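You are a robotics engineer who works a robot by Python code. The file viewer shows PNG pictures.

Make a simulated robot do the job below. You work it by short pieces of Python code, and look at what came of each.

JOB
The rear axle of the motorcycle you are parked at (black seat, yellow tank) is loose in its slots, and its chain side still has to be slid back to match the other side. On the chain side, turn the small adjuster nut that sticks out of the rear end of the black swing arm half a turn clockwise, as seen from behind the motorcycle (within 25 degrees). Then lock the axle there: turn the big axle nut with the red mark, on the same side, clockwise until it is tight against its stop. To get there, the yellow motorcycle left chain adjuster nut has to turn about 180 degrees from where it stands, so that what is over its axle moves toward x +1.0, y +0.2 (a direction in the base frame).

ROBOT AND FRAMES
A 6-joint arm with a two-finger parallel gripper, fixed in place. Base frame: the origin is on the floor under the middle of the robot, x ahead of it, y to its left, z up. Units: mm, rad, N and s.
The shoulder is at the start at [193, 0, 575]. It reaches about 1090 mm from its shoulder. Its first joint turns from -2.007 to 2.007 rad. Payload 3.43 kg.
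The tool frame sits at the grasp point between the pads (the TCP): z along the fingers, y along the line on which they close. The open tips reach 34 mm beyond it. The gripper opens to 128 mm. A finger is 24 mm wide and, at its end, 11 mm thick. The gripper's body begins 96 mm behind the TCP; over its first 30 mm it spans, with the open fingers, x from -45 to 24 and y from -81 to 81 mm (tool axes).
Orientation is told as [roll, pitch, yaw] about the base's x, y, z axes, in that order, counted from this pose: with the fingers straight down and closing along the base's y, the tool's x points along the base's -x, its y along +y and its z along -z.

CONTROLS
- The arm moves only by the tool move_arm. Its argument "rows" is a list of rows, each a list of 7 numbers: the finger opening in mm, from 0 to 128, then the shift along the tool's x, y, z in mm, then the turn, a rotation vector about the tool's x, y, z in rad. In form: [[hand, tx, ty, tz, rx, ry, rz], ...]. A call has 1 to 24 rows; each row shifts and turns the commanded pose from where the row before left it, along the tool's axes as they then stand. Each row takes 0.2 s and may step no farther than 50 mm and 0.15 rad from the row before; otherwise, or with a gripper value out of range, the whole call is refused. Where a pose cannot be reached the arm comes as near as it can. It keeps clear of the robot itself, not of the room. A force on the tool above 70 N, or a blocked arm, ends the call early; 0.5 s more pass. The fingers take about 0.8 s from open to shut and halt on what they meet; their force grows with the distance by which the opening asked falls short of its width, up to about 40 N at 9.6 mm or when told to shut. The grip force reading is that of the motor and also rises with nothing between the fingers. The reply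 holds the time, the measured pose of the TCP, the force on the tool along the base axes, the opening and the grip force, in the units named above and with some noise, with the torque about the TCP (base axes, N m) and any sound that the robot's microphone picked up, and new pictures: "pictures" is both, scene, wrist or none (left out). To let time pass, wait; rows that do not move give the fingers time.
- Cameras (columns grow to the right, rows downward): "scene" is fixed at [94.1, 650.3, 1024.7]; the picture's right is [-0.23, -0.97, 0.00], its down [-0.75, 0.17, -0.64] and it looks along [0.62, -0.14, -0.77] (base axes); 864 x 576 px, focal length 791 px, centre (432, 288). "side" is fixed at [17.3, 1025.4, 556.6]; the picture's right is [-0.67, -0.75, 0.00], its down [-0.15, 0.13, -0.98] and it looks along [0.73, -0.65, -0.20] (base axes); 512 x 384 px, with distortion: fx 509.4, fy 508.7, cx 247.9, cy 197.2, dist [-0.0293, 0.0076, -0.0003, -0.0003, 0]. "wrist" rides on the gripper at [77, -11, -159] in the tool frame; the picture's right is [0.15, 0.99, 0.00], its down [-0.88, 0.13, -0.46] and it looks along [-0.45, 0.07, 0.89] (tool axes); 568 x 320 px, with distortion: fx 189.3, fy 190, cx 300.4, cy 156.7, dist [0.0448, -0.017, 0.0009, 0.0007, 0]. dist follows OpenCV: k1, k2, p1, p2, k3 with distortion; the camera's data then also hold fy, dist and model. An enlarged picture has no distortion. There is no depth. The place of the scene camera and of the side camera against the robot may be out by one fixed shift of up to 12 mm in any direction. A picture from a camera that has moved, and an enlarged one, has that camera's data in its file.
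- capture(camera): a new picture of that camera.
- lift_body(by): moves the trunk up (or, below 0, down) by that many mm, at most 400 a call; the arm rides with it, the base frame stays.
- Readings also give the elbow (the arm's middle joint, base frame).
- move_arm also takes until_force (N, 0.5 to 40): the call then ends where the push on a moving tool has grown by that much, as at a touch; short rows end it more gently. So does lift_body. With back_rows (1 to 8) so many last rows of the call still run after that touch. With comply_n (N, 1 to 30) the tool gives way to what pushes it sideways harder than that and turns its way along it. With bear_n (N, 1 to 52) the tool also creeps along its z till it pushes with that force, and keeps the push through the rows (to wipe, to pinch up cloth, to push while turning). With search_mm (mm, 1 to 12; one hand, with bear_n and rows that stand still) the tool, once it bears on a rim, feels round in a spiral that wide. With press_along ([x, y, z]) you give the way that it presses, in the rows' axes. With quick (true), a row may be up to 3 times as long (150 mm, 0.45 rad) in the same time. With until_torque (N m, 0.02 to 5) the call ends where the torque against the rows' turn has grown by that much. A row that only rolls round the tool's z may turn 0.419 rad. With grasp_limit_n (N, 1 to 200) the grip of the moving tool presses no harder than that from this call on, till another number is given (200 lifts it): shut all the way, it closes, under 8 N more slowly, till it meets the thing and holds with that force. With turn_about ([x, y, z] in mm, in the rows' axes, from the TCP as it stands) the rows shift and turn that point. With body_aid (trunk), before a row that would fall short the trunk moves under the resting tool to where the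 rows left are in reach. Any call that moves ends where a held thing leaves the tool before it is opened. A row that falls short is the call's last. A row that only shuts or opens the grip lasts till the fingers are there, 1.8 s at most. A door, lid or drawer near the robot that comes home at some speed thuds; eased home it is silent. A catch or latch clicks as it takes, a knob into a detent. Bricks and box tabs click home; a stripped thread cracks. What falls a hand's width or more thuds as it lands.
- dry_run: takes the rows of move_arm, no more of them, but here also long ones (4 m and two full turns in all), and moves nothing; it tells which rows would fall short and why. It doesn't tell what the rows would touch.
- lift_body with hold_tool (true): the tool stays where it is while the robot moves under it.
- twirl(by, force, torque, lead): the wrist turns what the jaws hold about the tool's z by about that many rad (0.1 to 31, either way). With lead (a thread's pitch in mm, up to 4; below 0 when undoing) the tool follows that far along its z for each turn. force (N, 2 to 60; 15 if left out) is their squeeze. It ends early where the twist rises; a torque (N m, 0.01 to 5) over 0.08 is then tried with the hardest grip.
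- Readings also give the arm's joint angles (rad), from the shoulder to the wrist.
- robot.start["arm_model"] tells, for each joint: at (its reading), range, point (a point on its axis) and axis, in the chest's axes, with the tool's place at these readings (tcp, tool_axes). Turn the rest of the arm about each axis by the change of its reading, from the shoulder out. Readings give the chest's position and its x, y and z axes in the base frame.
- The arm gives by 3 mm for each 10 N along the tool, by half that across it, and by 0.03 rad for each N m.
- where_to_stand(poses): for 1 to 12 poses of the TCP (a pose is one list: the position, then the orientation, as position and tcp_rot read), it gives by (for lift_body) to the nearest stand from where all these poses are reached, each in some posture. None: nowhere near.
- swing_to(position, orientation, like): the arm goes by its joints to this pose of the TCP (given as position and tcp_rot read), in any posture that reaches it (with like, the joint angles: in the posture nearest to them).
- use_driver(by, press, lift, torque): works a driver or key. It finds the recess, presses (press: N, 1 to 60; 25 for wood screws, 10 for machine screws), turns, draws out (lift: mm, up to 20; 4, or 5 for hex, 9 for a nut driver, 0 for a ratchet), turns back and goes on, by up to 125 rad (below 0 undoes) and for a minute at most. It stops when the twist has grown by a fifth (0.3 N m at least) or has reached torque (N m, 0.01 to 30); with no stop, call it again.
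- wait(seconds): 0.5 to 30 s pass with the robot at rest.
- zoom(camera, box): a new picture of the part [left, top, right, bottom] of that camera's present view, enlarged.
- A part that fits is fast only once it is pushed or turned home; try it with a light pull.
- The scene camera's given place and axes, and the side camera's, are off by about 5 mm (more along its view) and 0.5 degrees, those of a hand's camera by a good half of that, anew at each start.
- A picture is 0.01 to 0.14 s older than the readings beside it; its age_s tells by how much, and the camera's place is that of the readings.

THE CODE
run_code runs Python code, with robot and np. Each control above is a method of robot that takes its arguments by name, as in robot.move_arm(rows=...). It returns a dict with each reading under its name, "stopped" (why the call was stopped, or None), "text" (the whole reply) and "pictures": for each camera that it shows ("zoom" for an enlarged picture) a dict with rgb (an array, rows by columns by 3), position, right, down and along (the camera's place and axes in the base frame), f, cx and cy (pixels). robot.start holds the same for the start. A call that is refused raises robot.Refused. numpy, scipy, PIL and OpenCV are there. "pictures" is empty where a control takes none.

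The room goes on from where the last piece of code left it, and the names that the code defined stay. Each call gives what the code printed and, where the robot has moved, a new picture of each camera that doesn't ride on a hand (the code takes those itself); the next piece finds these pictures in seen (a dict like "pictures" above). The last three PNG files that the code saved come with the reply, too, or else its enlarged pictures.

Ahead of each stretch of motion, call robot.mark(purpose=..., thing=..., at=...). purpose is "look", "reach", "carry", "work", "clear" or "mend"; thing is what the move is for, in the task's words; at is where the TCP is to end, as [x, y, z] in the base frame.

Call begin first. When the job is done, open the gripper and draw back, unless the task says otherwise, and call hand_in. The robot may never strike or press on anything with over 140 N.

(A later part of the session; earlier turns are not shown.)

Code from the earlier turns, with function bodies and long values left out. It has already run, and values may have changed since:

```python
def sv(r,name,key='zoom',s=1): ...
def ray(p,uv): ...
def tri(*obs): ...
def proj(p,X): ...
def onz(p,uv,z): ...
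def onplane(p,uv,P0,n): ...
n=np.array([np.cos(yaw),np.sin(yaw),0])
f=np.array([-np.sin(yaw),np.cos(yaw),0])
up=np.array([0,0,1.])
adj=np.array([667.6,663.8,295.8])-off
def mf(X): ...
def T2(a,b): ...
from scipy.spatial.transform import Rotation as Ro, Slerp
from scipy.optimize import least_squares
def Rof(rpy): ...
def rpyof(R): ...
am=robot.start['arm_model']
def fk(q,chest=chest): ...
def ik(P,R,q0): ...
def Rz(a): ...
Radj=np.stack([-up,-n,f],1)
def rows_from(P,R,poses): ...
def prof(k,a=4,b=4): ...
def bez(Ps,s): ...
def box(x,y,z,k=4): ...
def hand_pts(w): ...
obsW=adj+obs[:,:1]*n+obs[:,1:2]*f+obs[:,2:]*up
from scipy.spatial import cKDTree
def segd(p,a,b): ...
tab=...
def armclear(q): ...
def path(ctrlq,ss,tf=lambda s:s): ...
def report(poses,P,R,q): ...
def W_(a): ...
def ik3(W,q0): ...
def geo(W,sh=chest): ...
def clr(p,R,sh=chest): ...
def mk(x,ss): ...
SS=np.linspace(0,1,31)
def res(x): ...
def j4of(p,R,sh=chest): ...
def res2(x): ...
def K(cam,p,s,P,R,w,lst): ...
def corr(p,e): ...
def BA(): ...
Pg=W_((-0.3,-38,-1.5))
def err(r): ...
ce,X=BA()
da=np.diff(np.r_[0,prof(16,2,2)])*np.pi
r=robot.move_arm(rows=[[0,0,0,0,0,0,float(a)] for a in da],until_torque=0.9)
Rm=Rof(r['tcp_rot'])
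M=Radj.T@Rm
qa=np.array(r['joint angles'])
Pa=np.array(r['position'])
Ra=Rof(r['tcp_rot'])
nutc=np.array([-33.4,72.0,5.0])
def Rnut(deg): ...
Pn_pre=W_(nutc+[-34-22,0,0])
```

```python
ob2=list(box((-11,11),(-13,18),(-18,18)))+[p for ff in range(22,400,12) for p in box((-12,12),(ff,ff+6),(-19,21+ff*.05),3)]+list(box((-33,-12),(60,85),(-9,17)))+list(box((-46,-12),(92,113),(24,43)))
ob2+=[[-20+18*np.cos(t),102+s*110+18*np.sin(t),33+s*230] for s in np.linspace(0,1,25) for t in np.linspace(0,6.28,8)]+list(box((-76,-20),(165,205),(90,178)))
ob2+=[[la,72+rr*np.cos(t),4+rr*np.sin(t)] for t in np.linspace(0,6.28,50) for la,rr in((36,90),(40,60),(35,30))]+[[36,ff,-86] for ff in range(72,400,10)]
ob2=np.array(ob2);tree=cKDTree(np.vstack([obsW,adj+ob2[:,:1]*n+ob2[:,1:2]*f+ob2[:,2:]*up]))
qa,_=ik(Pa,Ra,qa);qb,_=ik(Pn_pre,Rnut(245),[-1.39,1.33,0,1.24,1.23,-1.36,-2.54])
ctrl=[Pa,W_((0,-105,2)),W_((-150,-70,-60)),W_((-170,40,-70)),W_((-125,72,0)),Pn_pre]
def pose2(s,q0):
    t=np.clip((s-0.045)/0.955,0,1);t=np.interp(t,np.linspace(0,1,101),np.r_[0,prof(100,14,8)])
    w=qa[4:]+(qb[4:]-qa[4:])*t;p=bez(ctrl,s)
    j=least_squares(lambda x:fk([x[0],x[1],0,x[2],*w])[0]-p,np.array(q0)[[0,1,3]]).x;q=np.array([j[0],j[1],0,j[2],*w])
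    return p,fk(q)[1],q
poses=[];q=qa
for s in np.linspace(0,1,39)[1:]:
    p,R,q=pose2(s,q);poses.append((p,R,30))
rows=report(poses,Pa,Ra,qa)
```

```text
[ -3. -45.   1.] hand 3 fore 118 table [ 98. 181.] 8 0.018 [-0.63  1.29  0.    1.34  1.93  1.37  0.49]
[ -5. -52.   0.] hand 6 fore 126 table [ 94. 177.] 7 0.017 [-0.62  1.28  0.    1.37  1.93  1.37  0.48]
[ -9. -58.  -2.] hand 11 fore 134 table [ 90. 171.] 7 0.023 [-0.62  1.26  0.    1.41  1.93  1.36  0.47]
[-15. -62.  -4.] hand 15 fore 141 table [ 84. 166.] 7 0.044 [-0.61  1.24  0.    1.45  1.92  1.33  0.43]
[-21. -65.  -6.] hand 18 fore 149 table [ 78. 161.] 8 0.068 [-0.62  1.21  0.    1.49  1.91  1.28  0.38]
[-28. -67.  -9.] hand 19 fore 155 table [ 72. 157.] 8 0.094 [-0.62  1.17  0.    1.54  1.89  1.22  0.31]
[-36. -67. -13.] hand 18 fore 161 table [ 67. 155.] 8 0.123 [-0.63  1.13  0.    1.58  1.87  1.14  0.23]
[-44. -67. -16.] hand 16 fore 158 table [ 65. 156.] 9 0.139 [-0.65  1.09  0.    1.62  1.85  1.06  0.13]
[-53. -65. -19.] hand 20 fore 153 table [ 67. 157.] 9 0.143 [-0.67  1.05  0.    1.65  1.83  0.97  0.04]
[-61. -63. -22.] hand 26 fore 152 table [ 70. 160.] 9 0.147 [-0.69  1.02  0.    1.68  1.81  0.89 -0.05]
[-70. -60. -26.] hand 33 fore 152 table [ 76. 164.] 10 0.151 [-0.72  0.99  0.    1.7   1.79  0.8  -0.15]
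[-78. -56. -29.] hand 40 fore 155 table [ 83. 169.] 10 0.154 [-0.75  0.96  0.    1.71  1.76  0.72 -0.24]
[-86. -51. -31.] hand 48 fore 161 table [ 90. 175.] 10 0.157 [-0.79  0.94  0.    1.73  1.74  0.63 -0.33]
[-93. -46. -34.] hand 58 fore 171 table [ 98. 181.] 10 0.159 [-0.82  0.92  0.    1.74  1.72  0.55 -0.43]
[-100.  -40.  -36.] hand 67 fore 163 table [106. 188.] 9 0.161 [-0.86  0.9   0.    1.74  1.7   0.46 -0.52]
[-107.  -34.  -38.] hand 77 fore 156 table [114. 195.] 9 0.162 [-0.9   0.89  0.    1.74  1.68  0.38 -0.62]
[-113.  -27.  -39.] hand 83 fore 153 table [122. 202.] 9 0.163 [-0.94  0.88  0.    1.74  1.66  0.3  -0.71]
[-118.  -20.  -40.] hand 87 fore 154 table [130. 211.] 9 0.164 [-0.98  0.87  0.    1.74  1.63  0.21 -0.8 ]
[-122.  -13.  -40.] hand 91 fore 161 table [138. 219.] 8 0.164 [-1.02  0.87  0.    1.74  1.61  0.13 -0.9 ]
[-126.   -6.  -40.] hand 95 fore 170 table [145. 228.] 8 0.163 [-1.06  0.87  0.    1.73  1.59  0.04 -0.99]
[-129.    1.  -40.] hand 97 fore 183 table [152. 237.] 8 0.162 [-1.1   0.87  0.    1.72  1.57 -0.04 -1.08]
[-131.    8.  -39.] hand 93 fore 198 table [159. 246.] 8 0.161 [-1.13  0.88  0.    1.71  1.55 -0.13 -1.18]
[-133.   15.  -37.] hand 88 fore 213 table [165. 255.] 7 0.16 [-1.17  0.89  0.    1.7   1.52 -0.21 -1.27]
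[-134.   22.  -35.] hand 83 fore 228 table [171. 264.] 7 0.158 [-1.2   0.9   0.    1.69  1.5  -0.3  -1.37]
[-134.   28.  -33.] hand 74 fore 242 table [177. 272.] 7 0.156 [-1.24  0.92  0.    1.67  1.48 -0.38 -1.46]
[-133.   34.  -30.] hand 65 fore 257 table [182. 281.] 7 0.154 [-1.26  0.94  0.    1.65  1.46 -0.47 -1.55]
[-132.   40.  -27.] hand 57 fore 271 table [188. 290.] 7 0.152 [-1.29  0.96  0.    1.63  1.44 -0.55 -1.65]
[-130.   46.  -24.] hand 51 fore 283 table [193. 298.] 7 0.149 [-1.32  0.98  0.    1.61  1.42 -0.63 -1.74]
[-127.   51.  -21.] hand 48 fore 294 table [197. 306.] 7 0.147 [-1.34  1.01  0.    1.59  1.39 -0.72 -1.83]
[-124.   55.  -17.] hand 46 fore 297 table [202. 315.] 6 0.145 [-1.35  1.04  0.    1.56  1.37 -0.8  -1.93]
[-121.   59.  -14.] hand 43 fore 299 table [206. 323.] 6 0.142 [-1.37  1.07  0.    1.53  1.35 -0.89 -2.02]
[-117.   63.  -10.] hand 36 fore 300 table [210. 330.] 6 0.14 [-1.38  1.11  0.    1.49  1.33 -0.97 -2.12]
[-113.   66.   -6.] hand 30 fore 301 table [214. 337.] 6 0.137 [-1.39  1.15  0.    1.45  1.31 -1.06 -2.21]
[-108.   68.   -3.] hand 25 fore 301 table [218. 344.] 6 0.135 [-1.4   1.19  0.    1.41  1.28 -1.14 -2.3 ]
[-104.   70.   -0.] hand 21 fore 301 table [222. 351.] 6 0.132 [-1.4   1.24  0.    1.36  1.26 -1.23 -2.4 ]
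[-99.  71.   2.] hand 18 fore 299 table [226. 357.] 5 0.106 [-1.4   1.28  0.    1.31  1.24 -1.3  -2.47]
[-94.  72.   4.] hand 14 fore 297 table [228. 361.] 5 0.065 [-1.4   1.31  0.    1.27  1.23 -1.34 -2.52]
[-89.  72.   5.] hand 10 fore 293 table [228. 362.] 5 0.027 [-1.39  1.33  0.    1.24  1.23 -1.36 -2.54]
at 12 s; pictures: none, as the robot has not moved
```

```python
AX=[np.array(a)/(np.linalg.norm(a) or 1) for a in am['axis']];PT=[np.array(p) for p in am['point']]
KK=[np.array([[0,-a[2],a[1]],[a[2],0,-a[0]],[-a[1],a[0],0]]) for a in AX];K2=[k@k for k in KK];I3=np.eye(3);TA=np.array(am['tool_axes']).T
def fk(q,chest=chest):
    R=I3;t=np.zeros(3);ps=[]
    for i in range(7):
        ps.append(R@PT[i]+t+chest)
        if i==2: continue
        a=q[i]-am['at'][i];Ri=I3+np.sin(a)*KK[i]+(1-np.cos(a))*K2[i]
        t=t+R@(PT[i]-Ri@PT[i]);R=R@Ri
    return R@np.array(am['tcp'])+t+chest,R@TA,np.array(ps)
Pb=Pa-15*f;qa2,_=ik(Pb,Ra,qa)
HP=np.vstack([hand_pts(30)[128::2],box((-12,12),(15,26),(-6,34),3),box((-12,12),(-26,-15),(-6,34),3)])
def qpath(x,s):
    c=[qa2]+[np.insert(x[6*i:6*i+6],2,0) for i in range(4)]+[qb];return bez(c,s)
def res3(x):
    Q=np.array([qpath(x,s) for s in SS]);F=[fk(q) for q in Q]
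    Pp=np.array([a[0] for a in F]);Rr=Ro.from_matrix([a[1] for a in F]);dR=(Rr[1:]*Rr[:-1].inv()).as_rotvec()
    r=list(np.diff(Pp,axis=0).ravel()*.5)+list(dR.ravel()*60)+list(np.diff(Q,axis=0).ravel()*60)+list(np.diff(Pp,2,axis=0).ravel()*2)
    for s,q,(p,R,ps) in zip(SS,Q,F):
        d=ps[2]-ps[1];d/=np.linalg.norm(d);c=min(segd(tab,ps[1],ps[3]),segd(tab,ps[1],ps[1]+330*d))
        r+=[max(0,np.interp(s,[0,.15,1],[96,100,100])-c)*2,max(0,np.interp(s,[0,.2,.85,1],[9,35,35,9])-tree.query(p+HP@R.T)[0].min()),max(0,q[4]-2.6)*200]
    return np.array(r)
x0=np.concatenate([np.delete(pose2(s,qa+(qb-qa)*s)[2],2) for s in (.2,.4,.6,.8)])
x3=least_squares(res3,x0,max_nfev=30).x
poses=[fk(qpath(x3,s))[:2]+(30,) for s in np.linspace(0,1,35)[1:]]
rows=report(poses,Pb,Ra,qa2)
```

```text
[ -7. -45. -18.] hand 3 fore 118 table [ 99. 183.] 22 0.104 [-0.63  1.3   0.    1.34  1.89  1.32  0.4 ]
[-13. -39. -34.] hand 5 fore 117 table [100. 186.] 19 0.112 [-0.64  1.3   0.    1.35  1.87  1.25  0.33]
[-18. -33. -48.] hand 19 fore 117 table [100. 188.] 16 0.119 [-0.66  1.29  0.    1.36  1.84  1.18  0.24]
[-24. -29. -60.] hand 25 fore 116 table [100. 189.] 13 0.125 [-0.67  1.27  0.    1.37  1.82  1.11  0.15]
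[-29. -25. -69.] hand 27 fore 117 table [ 99. 191.] 11 0.13 [-0.69  1.25  0.    1.39  1.8   1.04  0.06]
[-34. -21. -76.] hand 30 fore 120 table [ 99. 192.] 10 0.133 [-0.71  1.23  0.    1.4   1.78  0.97 -0.03]
[-39. -17. -82.] hand 35 fore 124 table [ 99. 194.] 8 0.136 [-0.73  1.21  0.    1.42  1.76  0.89 -0.12]
[-44. -14. -86.] hand 38 fore 130 table [100. 197.] 7 0.139 [-0.75  1.19  0.    1.44  1.74  0.81 -0.22]
[-49. -11. -89.] hand 38 fore 134 table [102. 200.] 7 0.14 [-0.78  1.16  0.    1.46  1.73  0.74 -0.31]
[-53.  -7. -91.] hand 36 fore 137 table [105. 203.] 6 0.141 [-0.81  1.14  0.    1.48  1.71  0.66 -0.4 ]
[-58.  -4. -92.] hand 29 fore 143 table [108. 207.] 6 0.142 [-0.83  1.11  0.    1.5   1.7   0.57 -0.5 ]
[-62.  -1. -93.] hand 26 fore 154 table [113. 211.] 5 0.142 [-0.86  1.09  0.    1.51  1.69  0.49 -0.59]
[-66.   2. -92.] hand 37 fore 156 table [118. 215.] 5 0.142 [-0.89  1.07  0.    1.53  1.68  0.41 -0.68]
[-70.   5. -91.] hand 40 fore 152 table [123. 219.] 5 0.141 [-0.93  1.06  0.    1.54  1.68  0.32 -0.77]
[-74.   9. -90.] hand 45 fore 152 table [129. 224.] 5 0.141 [-0.96  1.04  0.    1.55  1.67  0.24 -0.86]
[-78.  12. -88.] hand 54 fore 155 table [136. 230.] 5 0.14 [-0.99  1.03  0.    1.55  1.66  0.15 -0.94]
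[-82.  16. -86.] hand 61 fore 161 table [142. 237.] 6 0.14 [-1.03  1.02  0.    1.56  1.66  0.06 -1.03]
[-85.  19. -83.] hand 65 fore 170 table [149. 244.] 6 0.14 [-1.06  1.02  0.    1.56  1.65 -0.02 -1.12]
[-88.  23. -80.] hand 72 fore 182 table [155. 251.] 6 0.14 [-1.1   1.01  0.    1.55  1.64 -0.11 -1.2 ]
[-91.  26. -76.] hand 75 fore 195 table [162. 259.] 6 0.14 [-1.13  1.02  0.    1.55  1.64 -0.2  -1.29]
[-94.  30. -73.] hand 73 fore 209 table [168. 268.] 6 0.14 [-1.16  1.02  0.    1.54  1.63 -0.29 -1.37]
[-97.  33. -69.] hand 72 fore 223 table [175. 276.] 6 0.141 [-1.2   1.03  0.    1.53  1.62 -0.38 -1.46]
[-99.  36. -65.] hand 67 fore 237 table [181. 285.] 6 0.141 [-1.23  1.04  0.    1.52  1.6  -0.46 -1.55]
[-101.   40.  -60.] hand 61 fore 252 table [187. 294.] 6 0.142 [-1.26  1.05  0.    1.5   1.59 -0.55 -1.63]
[-103.   43.  -55.] hand 55 fore 257 table [193. 303.] 6 0.143 [-1.29  1.07  0.    1.49  1.57 -0.64 -1.72]
[-104.   46.  -50.] hand 45 fore 263 table [198. 311.] 6 0.144 [-1.31  1.09  0.    1.47  1.55 -0.73 -1.81]
[-104.   49.  -44.] hand 37 fore 268 table [203. 319.] 6 0.145 [-1.33  1.11  0.    1.44  1.53 -0.81 -1.9 ]
[-104.   53.  -39.] hand 30 fore 273 table [208. 327.] 7 0.145 [-1.35  1.14  0.    1.42  1.5  -0.89 -1.99]
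[-103.   56.  -32.] hand 27 fore 279 table [212. 334.] 7 0.145 [-1.37  1.17  0.    1.39  1.47 -0.98 -2.08]
[-102.   59.  -26.] hand 26 fore 283 table [217. 341.] 8 0.145 [-1.38  1.2   0.    1.37  1.43 -1.06 -2.18]
[-100.   62.  -18.] hand 26 fore 287 table [220. 347.] 8 0.144 [-1.39  1.23  0.    1.34  1.39 -1.14 -2.27]
[-97.  66. -11.] hand 20 fore 290 table [223. 353.] 9 0.143 [-1.39  1.26  0.    1.31  1.34 -1.21 -2.36]
[-94.  69.  -3.] hand 12 fore 292 table [226. 358.] 9 0.141 [-1.4   1.29  0.    1.27  1.29 -1.29 -2.45]
[-89.  72.   5.] hand 10 fore 293 table [228. 362.] 10 0.139 [-1.39  1.33  0.    1.24  1.23 -1.36 -2.54]
at 12 s; pictures: none, as the robot has not moved
```

```python
ctrl=[Pb,W_((-25,-62,-90)),W_((-95,-25,-130)),W_((-135,45,-70)),W_((-120,72,-5)),Pn_pre]
def pose2(s,q0):
    w=qa2[4:]+(qb[4:]-qa2[4:])*s
    w[0]=qa2[4]+(qb[4]-qa2[4])*(s+np.sin(2*np.pi*s)/(2*np.pi))   # forearm roll rests while the wrist passes straight
    p=bez(ctrl,s)
    j=least_squares(lambda x:fk([x[0],x[1],0,x[2],*w])[0]-p,np.array(q0)[[0,1,3]]).x;q=np.array([j[0],j[1],0,j[2],*w])
    return p,fk(q)[1],q
sd_=np.linspace(0,1,201);q=qa2;Rs=[]
for s in sd_:
    p,R,q=pose2(s,q);Rs.append(R)
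Rr=Ro.from_matrix(Rs);arc=np.r_[0,np.cumsum((Rr[1:]*Rr[:-1].inv()).magnitude())];print(arc[-1])
poses=[(Pa,Ra,30),(Pb,Ra,30)];q=qa2
for s in np.interp(prof(35,1,2)*arc[-1],arc,sd_):
    p,R,q=pose2(s,q);poses.append((p,R,30))
rows=report(poses,Pa,Ra,qa)
print(robot.dry_run(rows=rows[:24])['text'])
```

```text
4.7095126854523155
[ -2. -37.   2.] hand 2 fore 111 table [102. 186.] 0 0.0 [-0.64  1.31  0.    1.32  1.93  1.37  0.49]
[ -2. -52.   2.] hand 6 fore 120 table [ 97. 178.] 15 0.0 [-0.61  1.3   0.    1.34  1.92  1.39  0.48]
[ -4. -53.  -5.] hand 5 fore 122 table [ 94. 175.] 7 0.07 [-0.62  1.28  0.    1.36  1.9   1.35  0.43]
[ -8. -53. -19.] hand 5 fore 124 table [ 89. 171.] 14 0.141 [-0.62  1.26  0.    1.39  1.85  1.26  0.33]
[-13. -53. -30.] hand 4 fore 125 table [ 85. 169.] 13 0.141 [-0.63  1.23  0.    1.41  1.81  1.18  0.24]
[-19. -52. -41.] hand 12 fore 126 table [ 82. 169.] 12 0.141 [-0.64  1.21  0.    1.43  1.78  1.1   0.15]
[-24. -51. -50.] hand 22 fore 126 table [ 81. 170.] 11 0.141 [-0.66  1.18  0.    1.45  1.74  1.02  0.07]
[-30. -48. -58.] hand 31 fore 127 table [ 81. 172.] 10 0.141 [-0.68  1.16  0.    1.47  1.71  0.94 -0.02]
[-37. -46. -65.] hand 31 fore 125 table [ 83. 176.] 10 0.141 [-0.7   1.14  0.    1.49  1.68  0.86 -0.11]
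[-43. -42. -71.] hand 34 fore 122 table [ 85. 180.] 9 0.141 [-0.73  1.12  0.    1.51  1.66  0.78 -0.19]
[-49. -38. -76.] hand 40 fore 123 table [ 89. 185.] 9 0.141 [-0.75  1.1   0.    1.52  1.64  0.7  -0.28]
[-56. -34. -80.] hand 45 fore 128 table [ 94. 191.] 9 0.141 [-0.78  1.08  0.    1.54  1.62  0.62 -0.37]
[-62. -29. -82.] hand 47 fore 138 table [100. 196.] 8 0.141 [-0.82  1.06  0.    1.56  1.6   0.54 -0.45]
[-68. -24. -84.] hand 43 fore 151 table [106. 201.] 8 0.141 [-0.85  1.04  0.    1.57  1.59  0.46 -0.54]
[-74. -19. -85.] hand 49 fore 155 table [113. 207.] 8 0.141 [-0.89  1.03  0.    1.58  1.58  0.38 -0.63]
[-80. -13. -85.] hand 56 fore 152 table [120. 213.] 8 0.141 [-0.92  1.01  0.    1.59  1.58  0.3  -0.72]
[-85.  -7. -84.] hand 59 fore 153 table [128. 219.] 8 0.141 [-0.96  1.    0.    1.6   1.58  0.22 -0.81]
[-91.  -1. -82.] hand 68 fore 157 table [135. 226.] 8 0.141 [-1.    0.99  0.    1.61  1.57  0.14 -0.9 ]
[-95.   6. -79.] hand 75 fore 165 table [142. 234.] 8 0.141 [-1.04  0.99  0.    1.61  1.57  0.05 -0.99]
[-100.   12.  -75.] hand 80 fore 176 table [150. 242.] 9 0.141 [-1.07  0.98  0.    1.61  1.57 -0.03 -1.09]
[-104.   18.  -71.] hand 84 fore 189 table [157. 250.] 9 0.141 [-1.11  0.98  0.    1.61  1.57 -0.12 -1.18]
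[-107.   25.  -66.] hand 82 fore 202 table [163. 258.] 9 0.141 [-1.15  0.98  0.    1.6   1.57 -0.2  -1.27]
[-109.   31.  -60.] hand 78 fore 216 table [170. 267.] 9 0.141 [-1.18  0.98  0.    1.59  1.57 -0.29 -1.37]
[-111.   36.  -54.] hand 71 fore 229 table [176. 275.] 8 0.141 [-1.21  0.99  0.    1.58  1.56 -0.37 -1.46]
[-113.   42.  -48.] hand 61 fore 243 table [182. 283.] 8 0.141 [-1.24  1.    0.    1.56  1.55 -0.45 -1.55]
[-113.   47.  -42.] hand 51 fore 256 table [187. 292.] 8 0.141 [-1.27  1.01  0.    1.55  1.54 -0.54 -1.64]
[-113.   52.  -36.] hand 42 fore 268 table [192. 300.] 8 0.141 [-1.3   1.03  0.    1.53  1.52 -0.62 -1.73]
[-113.   56.  -30.] hand 35 fore 271 table [197. 308.] 7 0.141 [-1.32  1.05  0.    1.51  1.5  -0.7  -1.82]
[-112.   60.  -24.] hand 32 fore 276 table [201. 315.] 7 0.141 [-1.34  1.07  0.    1.49  1.48 -0.78 -1.91]
[-110.   63.  -18.] hand 31 fore 280 table [206. 322.] 7 0.141 [-1.36  1.09  0.    1.46  1.45 -0.86 -2.  ]
[-108.   66.  -13.] hand 30 fore 283 table [210. 329.] 6 0.141 [-1.37  1.12  0.    1.44  1.42 -0.95 -2.09]
[-105.   68.   -8.] hand 24 fore 286 table [214. 336.] 6 0.141 [-1.38  1.15  0.    1.41  1.39 -1.03 -2.18]
[-102.   70.   -4.] hand 18 fore 288 table [217. 342.] 6 0.141 [-1.39  1.19  0.    1.38  1.35 -1.11 -2.27]
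[-98.  71.   0.] hand 14 fore 290 table [221. 349.] 5 0.141 [-1.39  1.23  0.    1.34  1.31 -1.19 -2.36]
[-94.  72.   3.] hand 12 fore 292 table [224. 355.] 5 0.141 [-1.39  1.28  0.    1.29  1.27 -1.27 -2.45]
[-91.  72.   4.] hand 11 fore 292 table [227. 360.] 3 0.094 [-1.39  1.31  0.    1.26  1.24 -1.33 -2.51]
[-89.  72.   5.] hand 10 fore 293 table [228. 362.] 2 0.047 [-1.39  1.33  0.    1.24  1.23 -1.36 -2.54]
every row is in reach
at 12 s; pictures: scene, side
```

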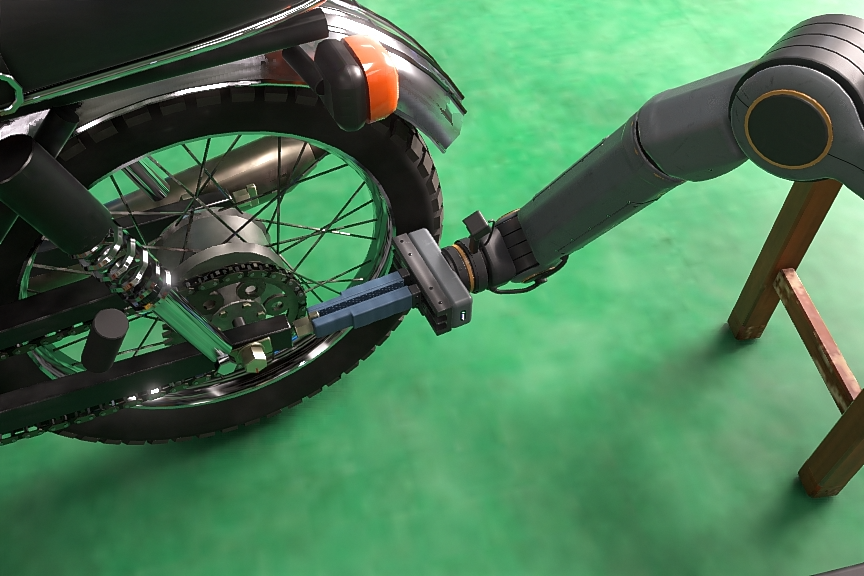

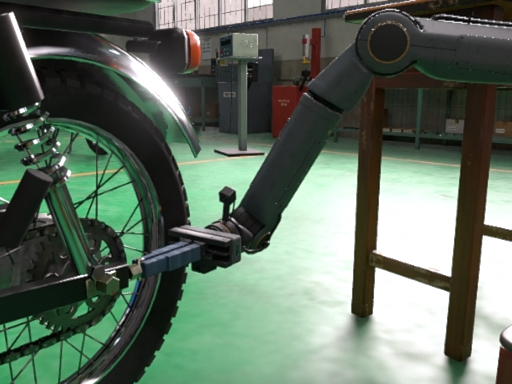

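```python
Pb=Pa-20*f-4*up;qa2,_=ik(Pb,Ra,qa)
ctrl=[Pb,W_((-28,-66,-120)),W_((-90,-15,-125)),W_((-135,45,-65)),W_((-120,72,-5)),Pn_pre]
q=qa2;Rs=[]
for s in sd_:
    p,R,q=pose2(s,q);Rs.append(R)
Rr=Ro.from_matrix(Rs);arc=np.r_[0,np.cumsum((Rr[1:]*Rr[:-1].inv()).magnitude())]
poses=[(Pa,Ra,30),(Pb,Ra,30)];q=qa2
for s in np.interp(prof(35,1,2)*arc[-1],arc,sd_):
    p,R,q=pose2(s,q);poses.append((p,R,30))
rows=report(poses,Pa,Ra,qa)
print(robot.dry_run(rows=rows[:24])['text'])
```

```text
[ -2. -37.   2.] hand 2 fore 111 table [102. 186.] 0 0.0 [-0.64  1.31  0.    1.32  1.93  1.37  0.49]
[ -2. -57.  -2.] hand 8 fore 123 table [ 97. 178.] 20 0.0 [-0.61  1.3   0.    1.34  1.91  1.39  0.47]
[ -4. -58. -11.] hand 10 fore 125 table [ 95. 176.] 9 0.07 [-0.61  1.29  0.    1.35  1.89  1.35  0.42]
[ -9. -58. -28.] hand 9 fore 127 table [ 91. 173.] 17 0.141 [-0.61  1.27  0.    1.38  1.85  1.26  0.33]
[-14. -57. -41.] hand 14 fore 127 table [ 88. 171.] 15 0.141 [-0.62  1.25  0.    1.4   1.81  1.18  0.24]
[-19. -56. -53.] hand 25 fore 127 table [ 86. 171.] 13 0.141 [-0.64  1.23  0.    1.42  1.77  1.1   0.15]
[-25. -53. -63.] hand 32 fore 127 table [ 85. 172.] 12 0.141 [-0.65  1.21  0.    1.44  1.74  1.02  0.06]
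[-31. -50. -71.] hand 40 fore 126 table [ 85. 175.] 10 0.141 [-0.68  1.19  0.    1.46  1.71  0.94 -0.03]
[-37. -47. -78.] hand 40 fore 128 table [ 86. 178.] 10 0.141 [-0.7   1.16  0.    1.47  1.68  0.86 -0.11]
[-43. -43. -83.] hand 43 fore 127 table [ 88. 183.] 9 0.141 [-0.72  1.14  0.    1.49  1.65  0.78 -0.2 ]
[-49. -38. -87.] hand 49 fore 126 table [ 92. 188.] 9 0.141 [-0.75  1.12  0.    1.51  1.63  0.71 -0.28]
[-55. -34. -90.] hand 52 fore 130 table [ 96. 193.] 8 0.141 [-0.78  1.1   0.    1.52  1.61  0.63 -0.37]
[-61. -28. -91.] hand 45 fore 138 table [101. 198.] 8 0.141 [-0.82  1.08  0.    1.54  1.6   0.55 -0.46]
[-67. -23. -92.] hand 39 fore 151 table [107. 204.] 8 0.141 [-0.85  1.06  0.    1.55  1.59  0.47 -0.54]
[-73. -17. -91.] hand 46 fore 157 table [114. 209.] 8 0.141 [-0.89  1.04  0.    1.57  1.58  0.39 -0.63]
[-79. -11. -90.] hand 53 fore 154 table [121. 214.] 8 0.141 [-0.92  1.03  0.    1.58  1.58  0.31 -0.72]
[-84.  -5. -88.] hand 57 fore 154 table [128. 221.] 9 0.141 [-0.96  1.01  0.    1.59  1.57  0.22 -0.81]
[-90.   2. -85.] hand 67 fore 157 table [135. 227.] 9 0.141 [-1.    1.    0.    1.59  1.57  0.14 -0.9 ]
[-94.   8. -81.] hand 73 fore 165 table [143. 235.] 9 0.141 [-1.04  0.99  0.    1.6   1.57  0.06 -0.99]
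[-99.  14. -76.] hand 78 fore 175 table [150. 242.] 9 0.141 [-1.07  0.99  0.    1.6   1.57 -0.03 -1.09]
[-102.   21.  -71.] hand 83 fore 188 table [157. 250.] 9 0.141 [-1.11  0.98  0.    1.6   1.57 -0.11 -1.18]
[-106.   27.  -65.] hand 81 fore 201 table [163. 258.] 9 0.141 [-1.15  0.98  0.    1.59  1.57 -0.2  -1.27]
[-108.   33.  -60.] hand 77 fore 215 table [170. 267.] 9 0.141 [-1.18  0.98  0.    1.59  1.56 -0.28 -1.37]
[-110.   38.  -53.] hand 70 fore 229 table [176. 275.] 9 0.141 [-1.21  0.99  0.    1.57  1.56 -0.37 -1.46]
[-112.   43.  -47.] hand 60 fore 242 table [181. 283.] 8 0.141 [-1.24  1.    0.    1.56  1.55 -0.45 -1.55]
[-113.   48.  -41.] hand 49 fore 255 table [187. 291.] 8 0.141 [-1.27  1.01  0.    1.55  1.54 -0.54 -1.64]
[-113.   53.  -34.] hand 40 fore 267 table [192. 299.] 8 0.141 [-1.3   1.02  0.    1.53  1.52 -0.62 -1.73]
[-112.   57.  -28.] hand 34 fore 271 table [197. 307.] 7 0.141 [-1.32  1.04  0.    1.51  1.5  -0.7  -1.82]
[-111.   60.  -23.] hand 32 fore 275 table [201. 315.] 7 0.141 [-1.34  1.07  0.    1.49  1.48 -0.78 -1.91]
[-110.   63.  -17.] hand 31 fore 280 table [206. 322.] 6 0.141 [-1.36  1.09  0.    1.46  1.45 -0.86 -2.  ]
[-108.   66.  -12.] hand 30 fore 283 table [210. 329.] 6 0.141 [-1.37  1.12  0.    1.44  1.42 -0.94 -2.09]
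[-105.   68.   -7.] hand 23 fore 286 table [213. 335.] 6 0.141 [-1.38  1.15  0.    1.41  1.39 -1.03 -2.18]
[-102.   70.   -3.] hand 18 fore 288 table [217. 342.] 5 0.141 [-1.39  1.19  0.    1.38  1.35 -1.11 -2.27]
[-98.  71.   0.] hand 14 fore 290 table [221. 348.] 5 0.141 [-1.39  1.23  0.    1.34  1.31 -1.19 -2.36]
[-94.  72.   3.] hand 12 fore 292 table [224. 355.] 5 0.141 [-1.39  1.27  0.    1.3   1.27 -1.27 -2.45]
[-91.  72.   4.] hand 11 fore 292 table [227. 360.] 3 0.094 [-1.39  1.31  0.    1.26  1.24 -1.33 -2.51]
[-89.  72.   5.] hand 10 fore 293 table [228. 362.] 2 0.047 [-1.39  1.33  0.    1.24  1.23 -1.36 -2.54]
every row is in reach
at 12 s; pictures: scene, side
```

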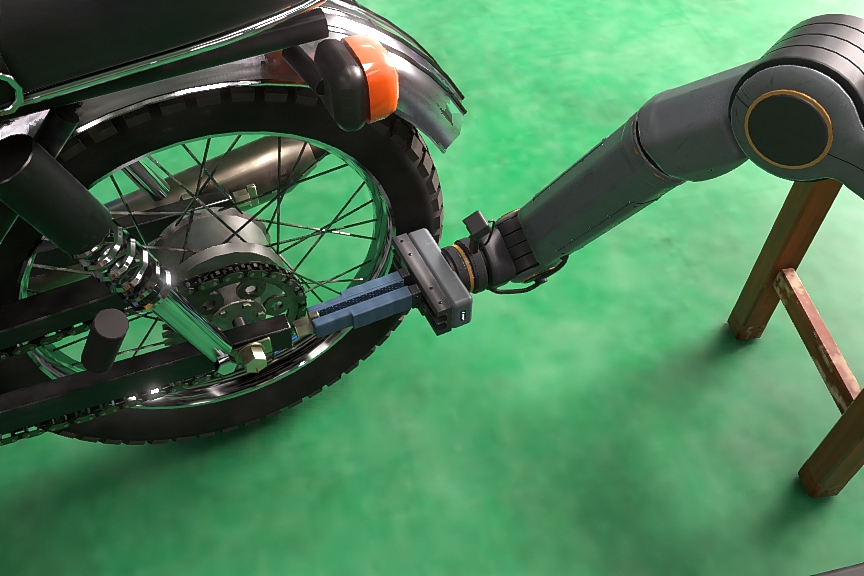

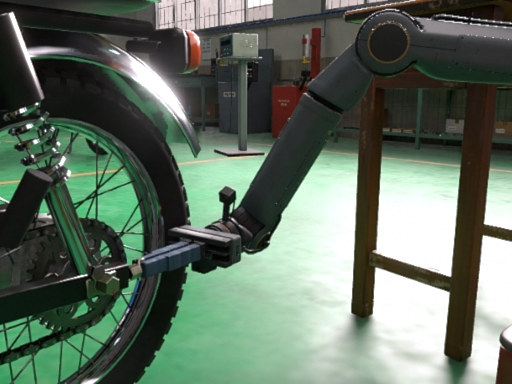

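```python
robot.mark(purpose='clear',thing='chain-side adjuster nut',at=Pb.round(1).tolist())
r=robot.move_arm(rows=rows[:2]);cmdP,cmdR=poses[1][:2];err(r);print(r['stopped'],r['width'],r['wrist_force'])
if r['stopped'] is None:
    robot.mark(purpose='reach',thing='axle nut with the red mark',at=Pn_pre.round(1).tolist())
    r=robot.move_arm(rows=rows[2:26]);cmdP,cmdR=poses[25][:2];err(r);print(r['text'])
    if r['stopped'] is None and abs(r['joint angles'][5]+0.54)<0.1 and np.linalg.norm(r['position']-cmdP)<6:
        r=robot.move_arm(rows=rows[26:]);cmdP,cmdR=poses[-1][:2];err(r);print(r['text'])
H1=sv(robot.zoom(camera='scene',box=[200,305,335,395]),'a.png',s=1.25)
H2=sv(robot.zoom(camera='side',box=[70,245,166,317]),'b.png',s=2)
H3=sv(robot.zoom(camera='wrist',box=[245,95,355,165]),'c.png',s=2)
```

```text
pos err [ 0.576 -1.554 -3.7  ] rot err [-0.002  0.001  0.002]
None 30.0 [0.3, -0.6, 0.4]
pos err [ 0.772 -0.979 -2.997] rot err [ 0.005  0.001 -0.005]
clock: 18.6
position: [542.6, 695.2, 256.7]
tcp_rot: [-0.604, -0.544, 1.388]
wrist_force: [0.4, 0.4, -0.1]
ft_torque: [-0.01, 0.02, 0.0]
width: 30.0
grip_force: 0.1
joint angles: [-1.271, 1.016, 0.0, 1.541, 1.536, -0.541, -1.646]
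elbow: [300.8, 361.0, 760.8]
joints allow a turn about the tool's z of: [4.538, -1.396]
trunk travel left (down, up): [-90.0, 700.0]
chest position: [193.1, 0.5, 574.8]
chest axes: [[1.0, 0.0, -0.0001], [0.0, 1.0, -0.0002], [0.0001, 0.0002, 1.0]]
pos err [ 0.544  0.406 -3.1  ] rot err [-0.001  0.008 -0.002]
clock: 21.0
position: [559.5, 724.9, 302.3]
tcp_rot: [-1.573, 0.438, 1.784]
wrist_force: [0.3, 1.4, 0.0]
ft_torque: [-0.02, 0.02, 0.02]
width: 30.0
grip_force: 0.1
joint angles: [-1.391, 1.337, 0.0, 1.227, 1.236, -1.361, -2.548]
elbow: [268.7, 411.0, 631.3]
joints allow a turn about the tool's z of: [5.411, -0.349]
trunk travel left (down, up): [-90.0, 700.0]
chest position: [193.1, 0.5, 574.7]
chest axes: [[1.0, 0.0, -0.0001], [0.0, 1.0, -0.0002], [0.0001, 0.0002, 1.0]]
at 21 s; pictures: scene, side, a.png, b.png, c.png
```

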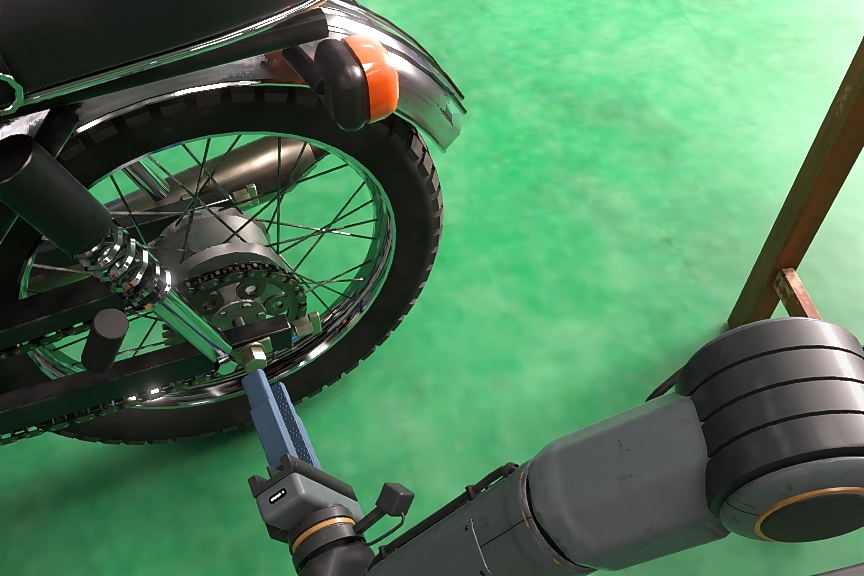

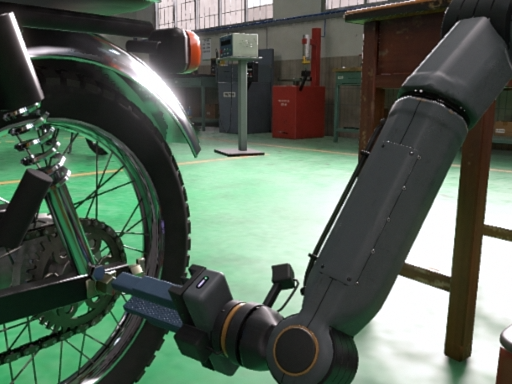

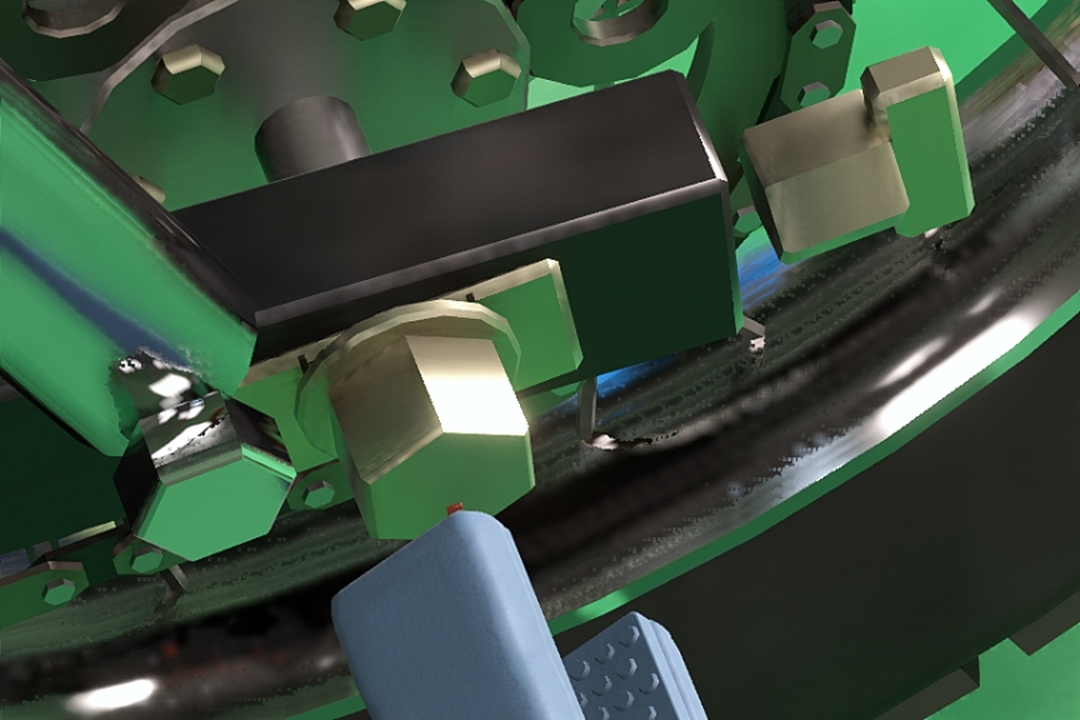

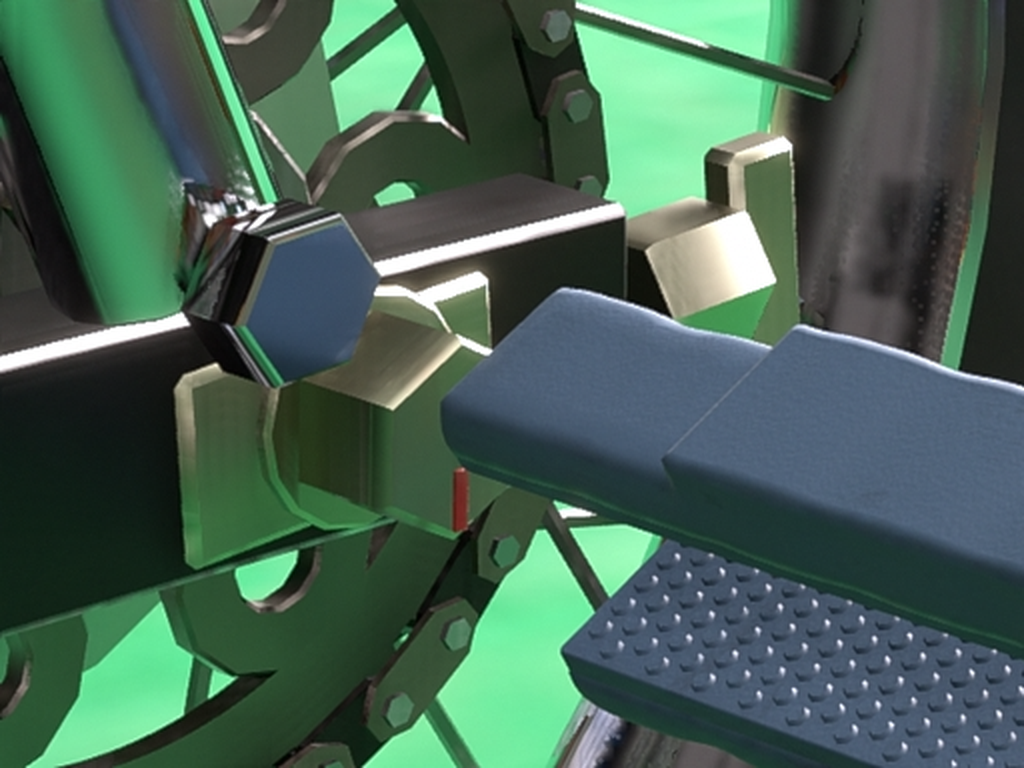

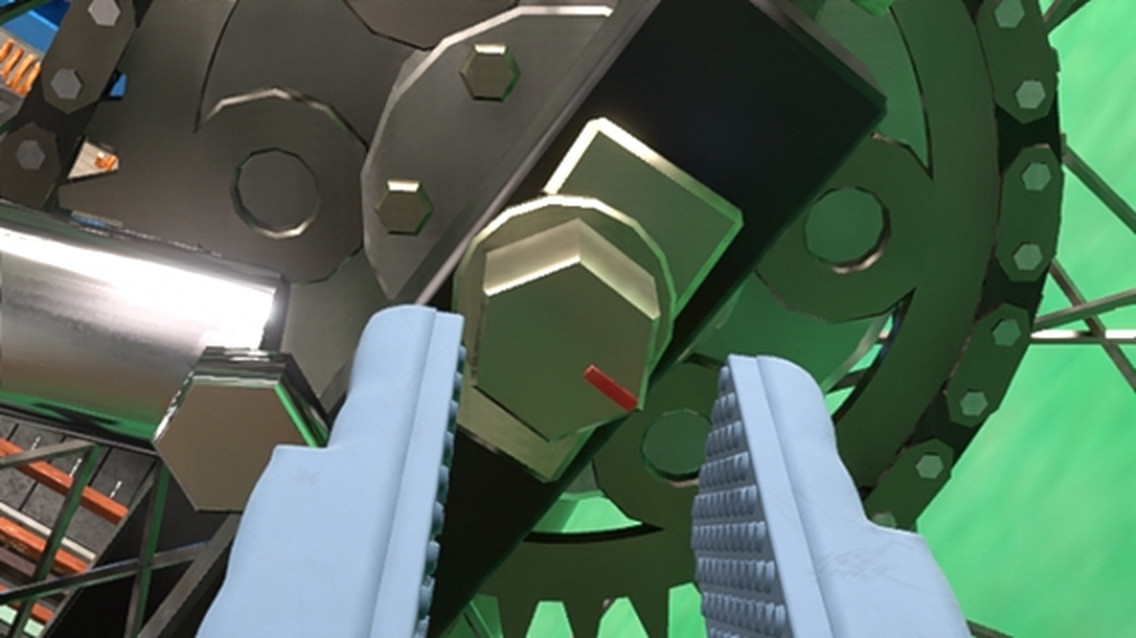

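```python
Pm=np.array(r['position']);Rm=Rof(r['tcp_rot'])
for Hc in (corr(H3,ce[2]),H3):
    c6=np.array([Rm.T@(onplane(Hc,np.array(uv)/2,W_(nutc),n)-Pm) for uv in [(485,295),(579,263),(655,321),(640,407),(548,440),(476,387)]])
    c=c6.mean(0);print(c,mf(Pm+Rm@c),np.linalg.norm(c6-c,axis=1),np.degrees(np.arctan2(*(c6-c)[:,1::-1].T)))
    print('tips',[Rm.T@(onplane(Hc,np.array(uv)/2,Pm+34*Rm[:,2],Rm[:,2])-Pm) for uv in [(462,315),(728,354)]])
    print('bolt',[Rm.T@(onplane(Hc,np.array(uv)/2,W_((-44,0,0)),n)-Pm)-c for uv in [(283,380),(328,447)]])
tips=np.array([[sx*12,sy*15.7,34] for sx in(-1,1) for sy in(-1,1)])
print(proj(corr(H1,ce[0]),Pm+tips@Rm.T)*1.25);print(proj(corr(H2,ce[1]),Pm+tips@Rm.T)*2);print(mf(Pm))
```

```text
[ 3.52  -1.853 55.482] [-33.4    69.587   5.181] [12.829 12.293 12.59  12.564 12.426 12.485] [ -60.796    0.313   60.692  117.916 -178.915 -120.885]
tips [array([ 14.268, -15.338,  34.   ]), array([14.319, 16.103, 34.   ])]
bolt [array([ -4.964, -34.656, -10.686]), array([-13.155, -28.278, -10.74 ])]
[ 0.428  0.345 55.461] [-33.4    71.455   1.88 ] [12.836 12.292 12.594 12.571 12.424 12.488] [ -60.349    0.768   61.183  118.372 -178.456 -120.398]
tips [array([ 11.231, -13.09 ,  34.   ]), array([11.022, 18.38 , 34.   ])]
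bolt [array([ -4.698, -34.721, -10.684]), array([-12.938, -28.404, -10.739])]
[[361.157 624.692]
 [492.29  704.015]
 [505.198 524.717]
 [632.419 607.126]]
[[455.005 464.706]
 [553.449 646.937]
 [589.326 335.039]
 [682.471 516.276]]
[-88.856  72.406   1.9  ]
at 21 s; pictures: none, as the robot has not moved
```

```python
dl=0.4*f+2.2*up
poses=[(cmdP+dl*a+n*b,cmdR,30) for a,b in((.6,8),(1,20),(1,30),(1,35))]
rows=rows_from(cmdP,cmdR,poses);Pn=Pm+dl+35*n
robot.mark(purpose='reach',thing='axle nut with the red mark',at=Pn.round(1).tolist())
r=robot.move_arm(rows=rows);cmdP=poses[-1][0];print(r['stopped'],r['wrist_force'],mf(r['position']))
if r['stopped'] is None and np.linalg.norm(r['wrist_force'])<3:
    r=robot.move_arm(rows=[[0,0,0,0,0,0,0]]);print(r['text'],mf(r['position']))
H1=sv(robot.zoom(camera='scene',box=[200,305,335,395]),'a.png',s=1.25)
H2=sv(robot.zoom(camera='side',box=[70,245,166,317]),'b.png',s=2)
H3=sv(robot.zoom(camera='wrist',box=[245,95,355,165]),'c.png',s=2)
```

```text
None [-0.6, 0.1, 0.0] [-52.685  71.43    3.   ]
clock: 23.2
position: [595.0, 732.3, 303.8]
tcp_rot: [-1.576, 0.436, 1.785]
wrist_force: [0.2, 0.4, 1.8]
mean force: [-0.21, 0.23, 0.91]
ft_torque: [0.09, -0.19, 0.14]
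width: 23.1
grip_force: 39.6
joint angles: [-1.344, 1.361, 0.0, 1.161, 1.201, -1.323, -2.578]
elbow: [285.3, 411.0, 621.0]
joints allow a turn about the tool's z of: [5.585, -0.349]
trunk travel left (down, up): [-90.0, 700.0]
chest position: [193.1, 0.5, 574.8]
chest axes: [[1.0, 0.0001, 0.0], [-0.0001, 1.0, -0.0001], [0.0, 0.0001, 1.0]] [-52.597  71.82    3.4  ]
at 23 s; pictures: scene, side, a.png, b.png, c.png
```

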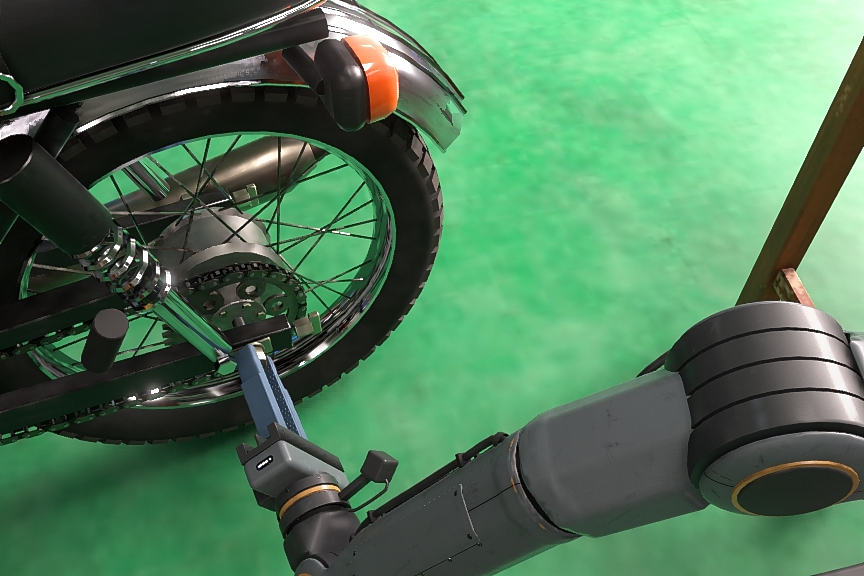

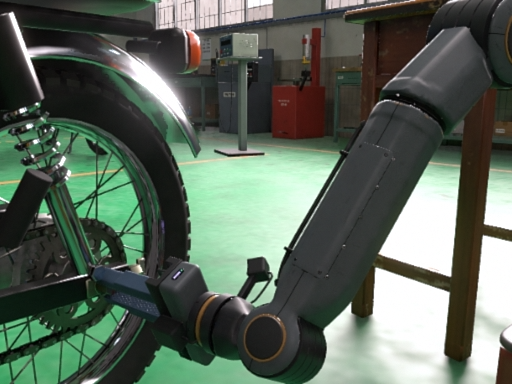

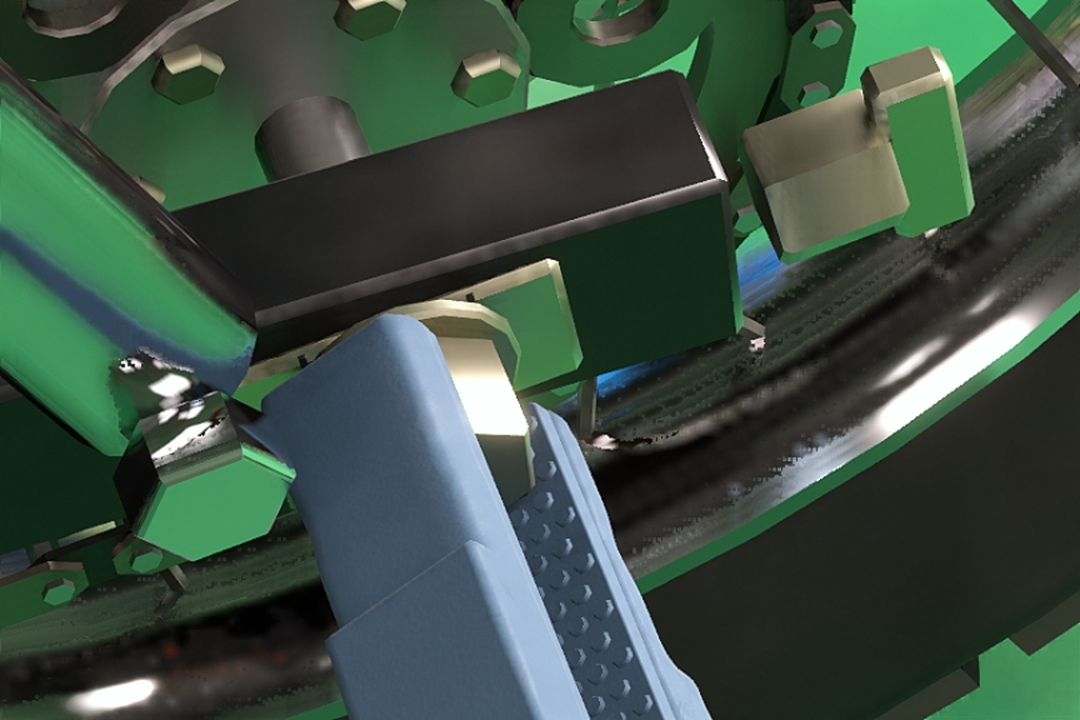

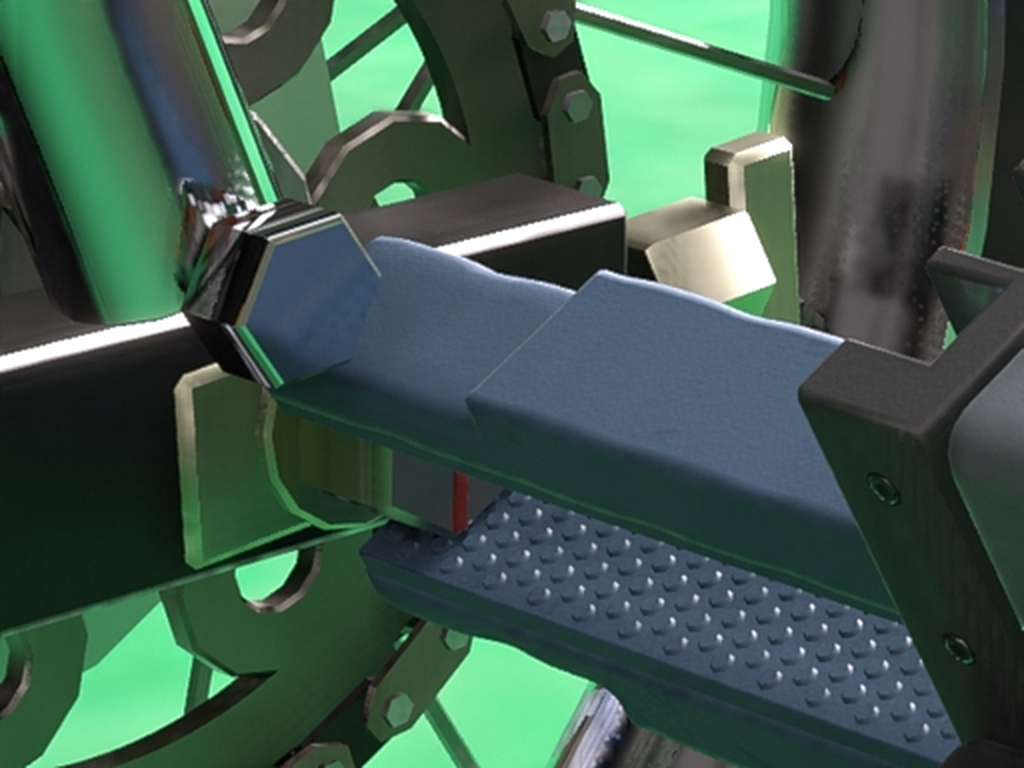

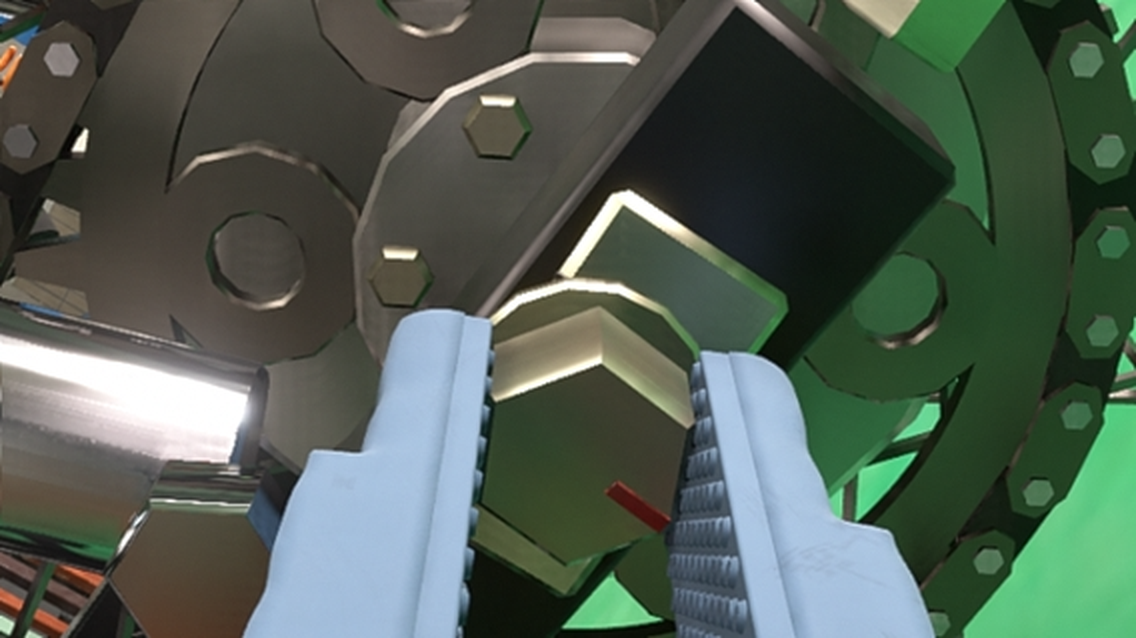

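```python
Rn0=Rof(r['tcp_rot']);j60=r['joint angles'][6]
robot.mark(purpose='work',thing='axle nut with the red mark',at=r['position'])
r=robot.move_arm(rows=[[0,0,0,0,0,0,a] for a in [0.07]+[0.14]*23],until_torque=0.5);print(r['text'],r['stopped'])
print('turned',np.degrees(r['joint angles'][6]-j60),'torque',np.array(r['ft_torque'])@n,mf(r['position']))
def look():
    sv(robot.zoom(camera='scene',box=[200,305,335,395]),'a.png',s=1)
    sv(robot.zoom(camera='side',box=[70,245,166,317]),'b.png',s=1.5)
    return sv(robot.zoom(camera='wrist',box=[245,95,355,165]),'c.png',s=2)
H3=look()
```

```text
clock: 26.2
position: [594.6, 731.5, 303.8]
tcp_rot: [-1.569, -1.073, 1.793]
wrist_force: [0.3, -1.9, -0.1]
ft_torque: [-0.19, -0.06, 0.09]
width: 23.3
grip_force: 39.7
joint angles: [-1.342, 1.354, 0.0, 1.176, 1.194, -1.318, -1.061]
elbow: [287.5, 409.9, 626.2]
joints allow a turn about the tool's z of: [4.014, -1.92]
trunk travel left (down, up): [-90.0, 700.0]
chest position: [193.1, 0.5, 574.7]
chest axes: [[1.0, -0.0002, -0.0001], [0.0002, 1.0, -0.0002], [0.0001, 0.0002, 1.0]]
stopped in row 13: the torque grew by the amount asked; the commanded pose is now the measured one stopped in row 13: the torque grew by the amount asked; the commanded pose is now the measured one
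turned 86.91769752134587 torque -0.198542335610883 [-53.163  71.128   3.4  ]
at 26 s; pictures: scene, side, a.png, b.png, c.png
```

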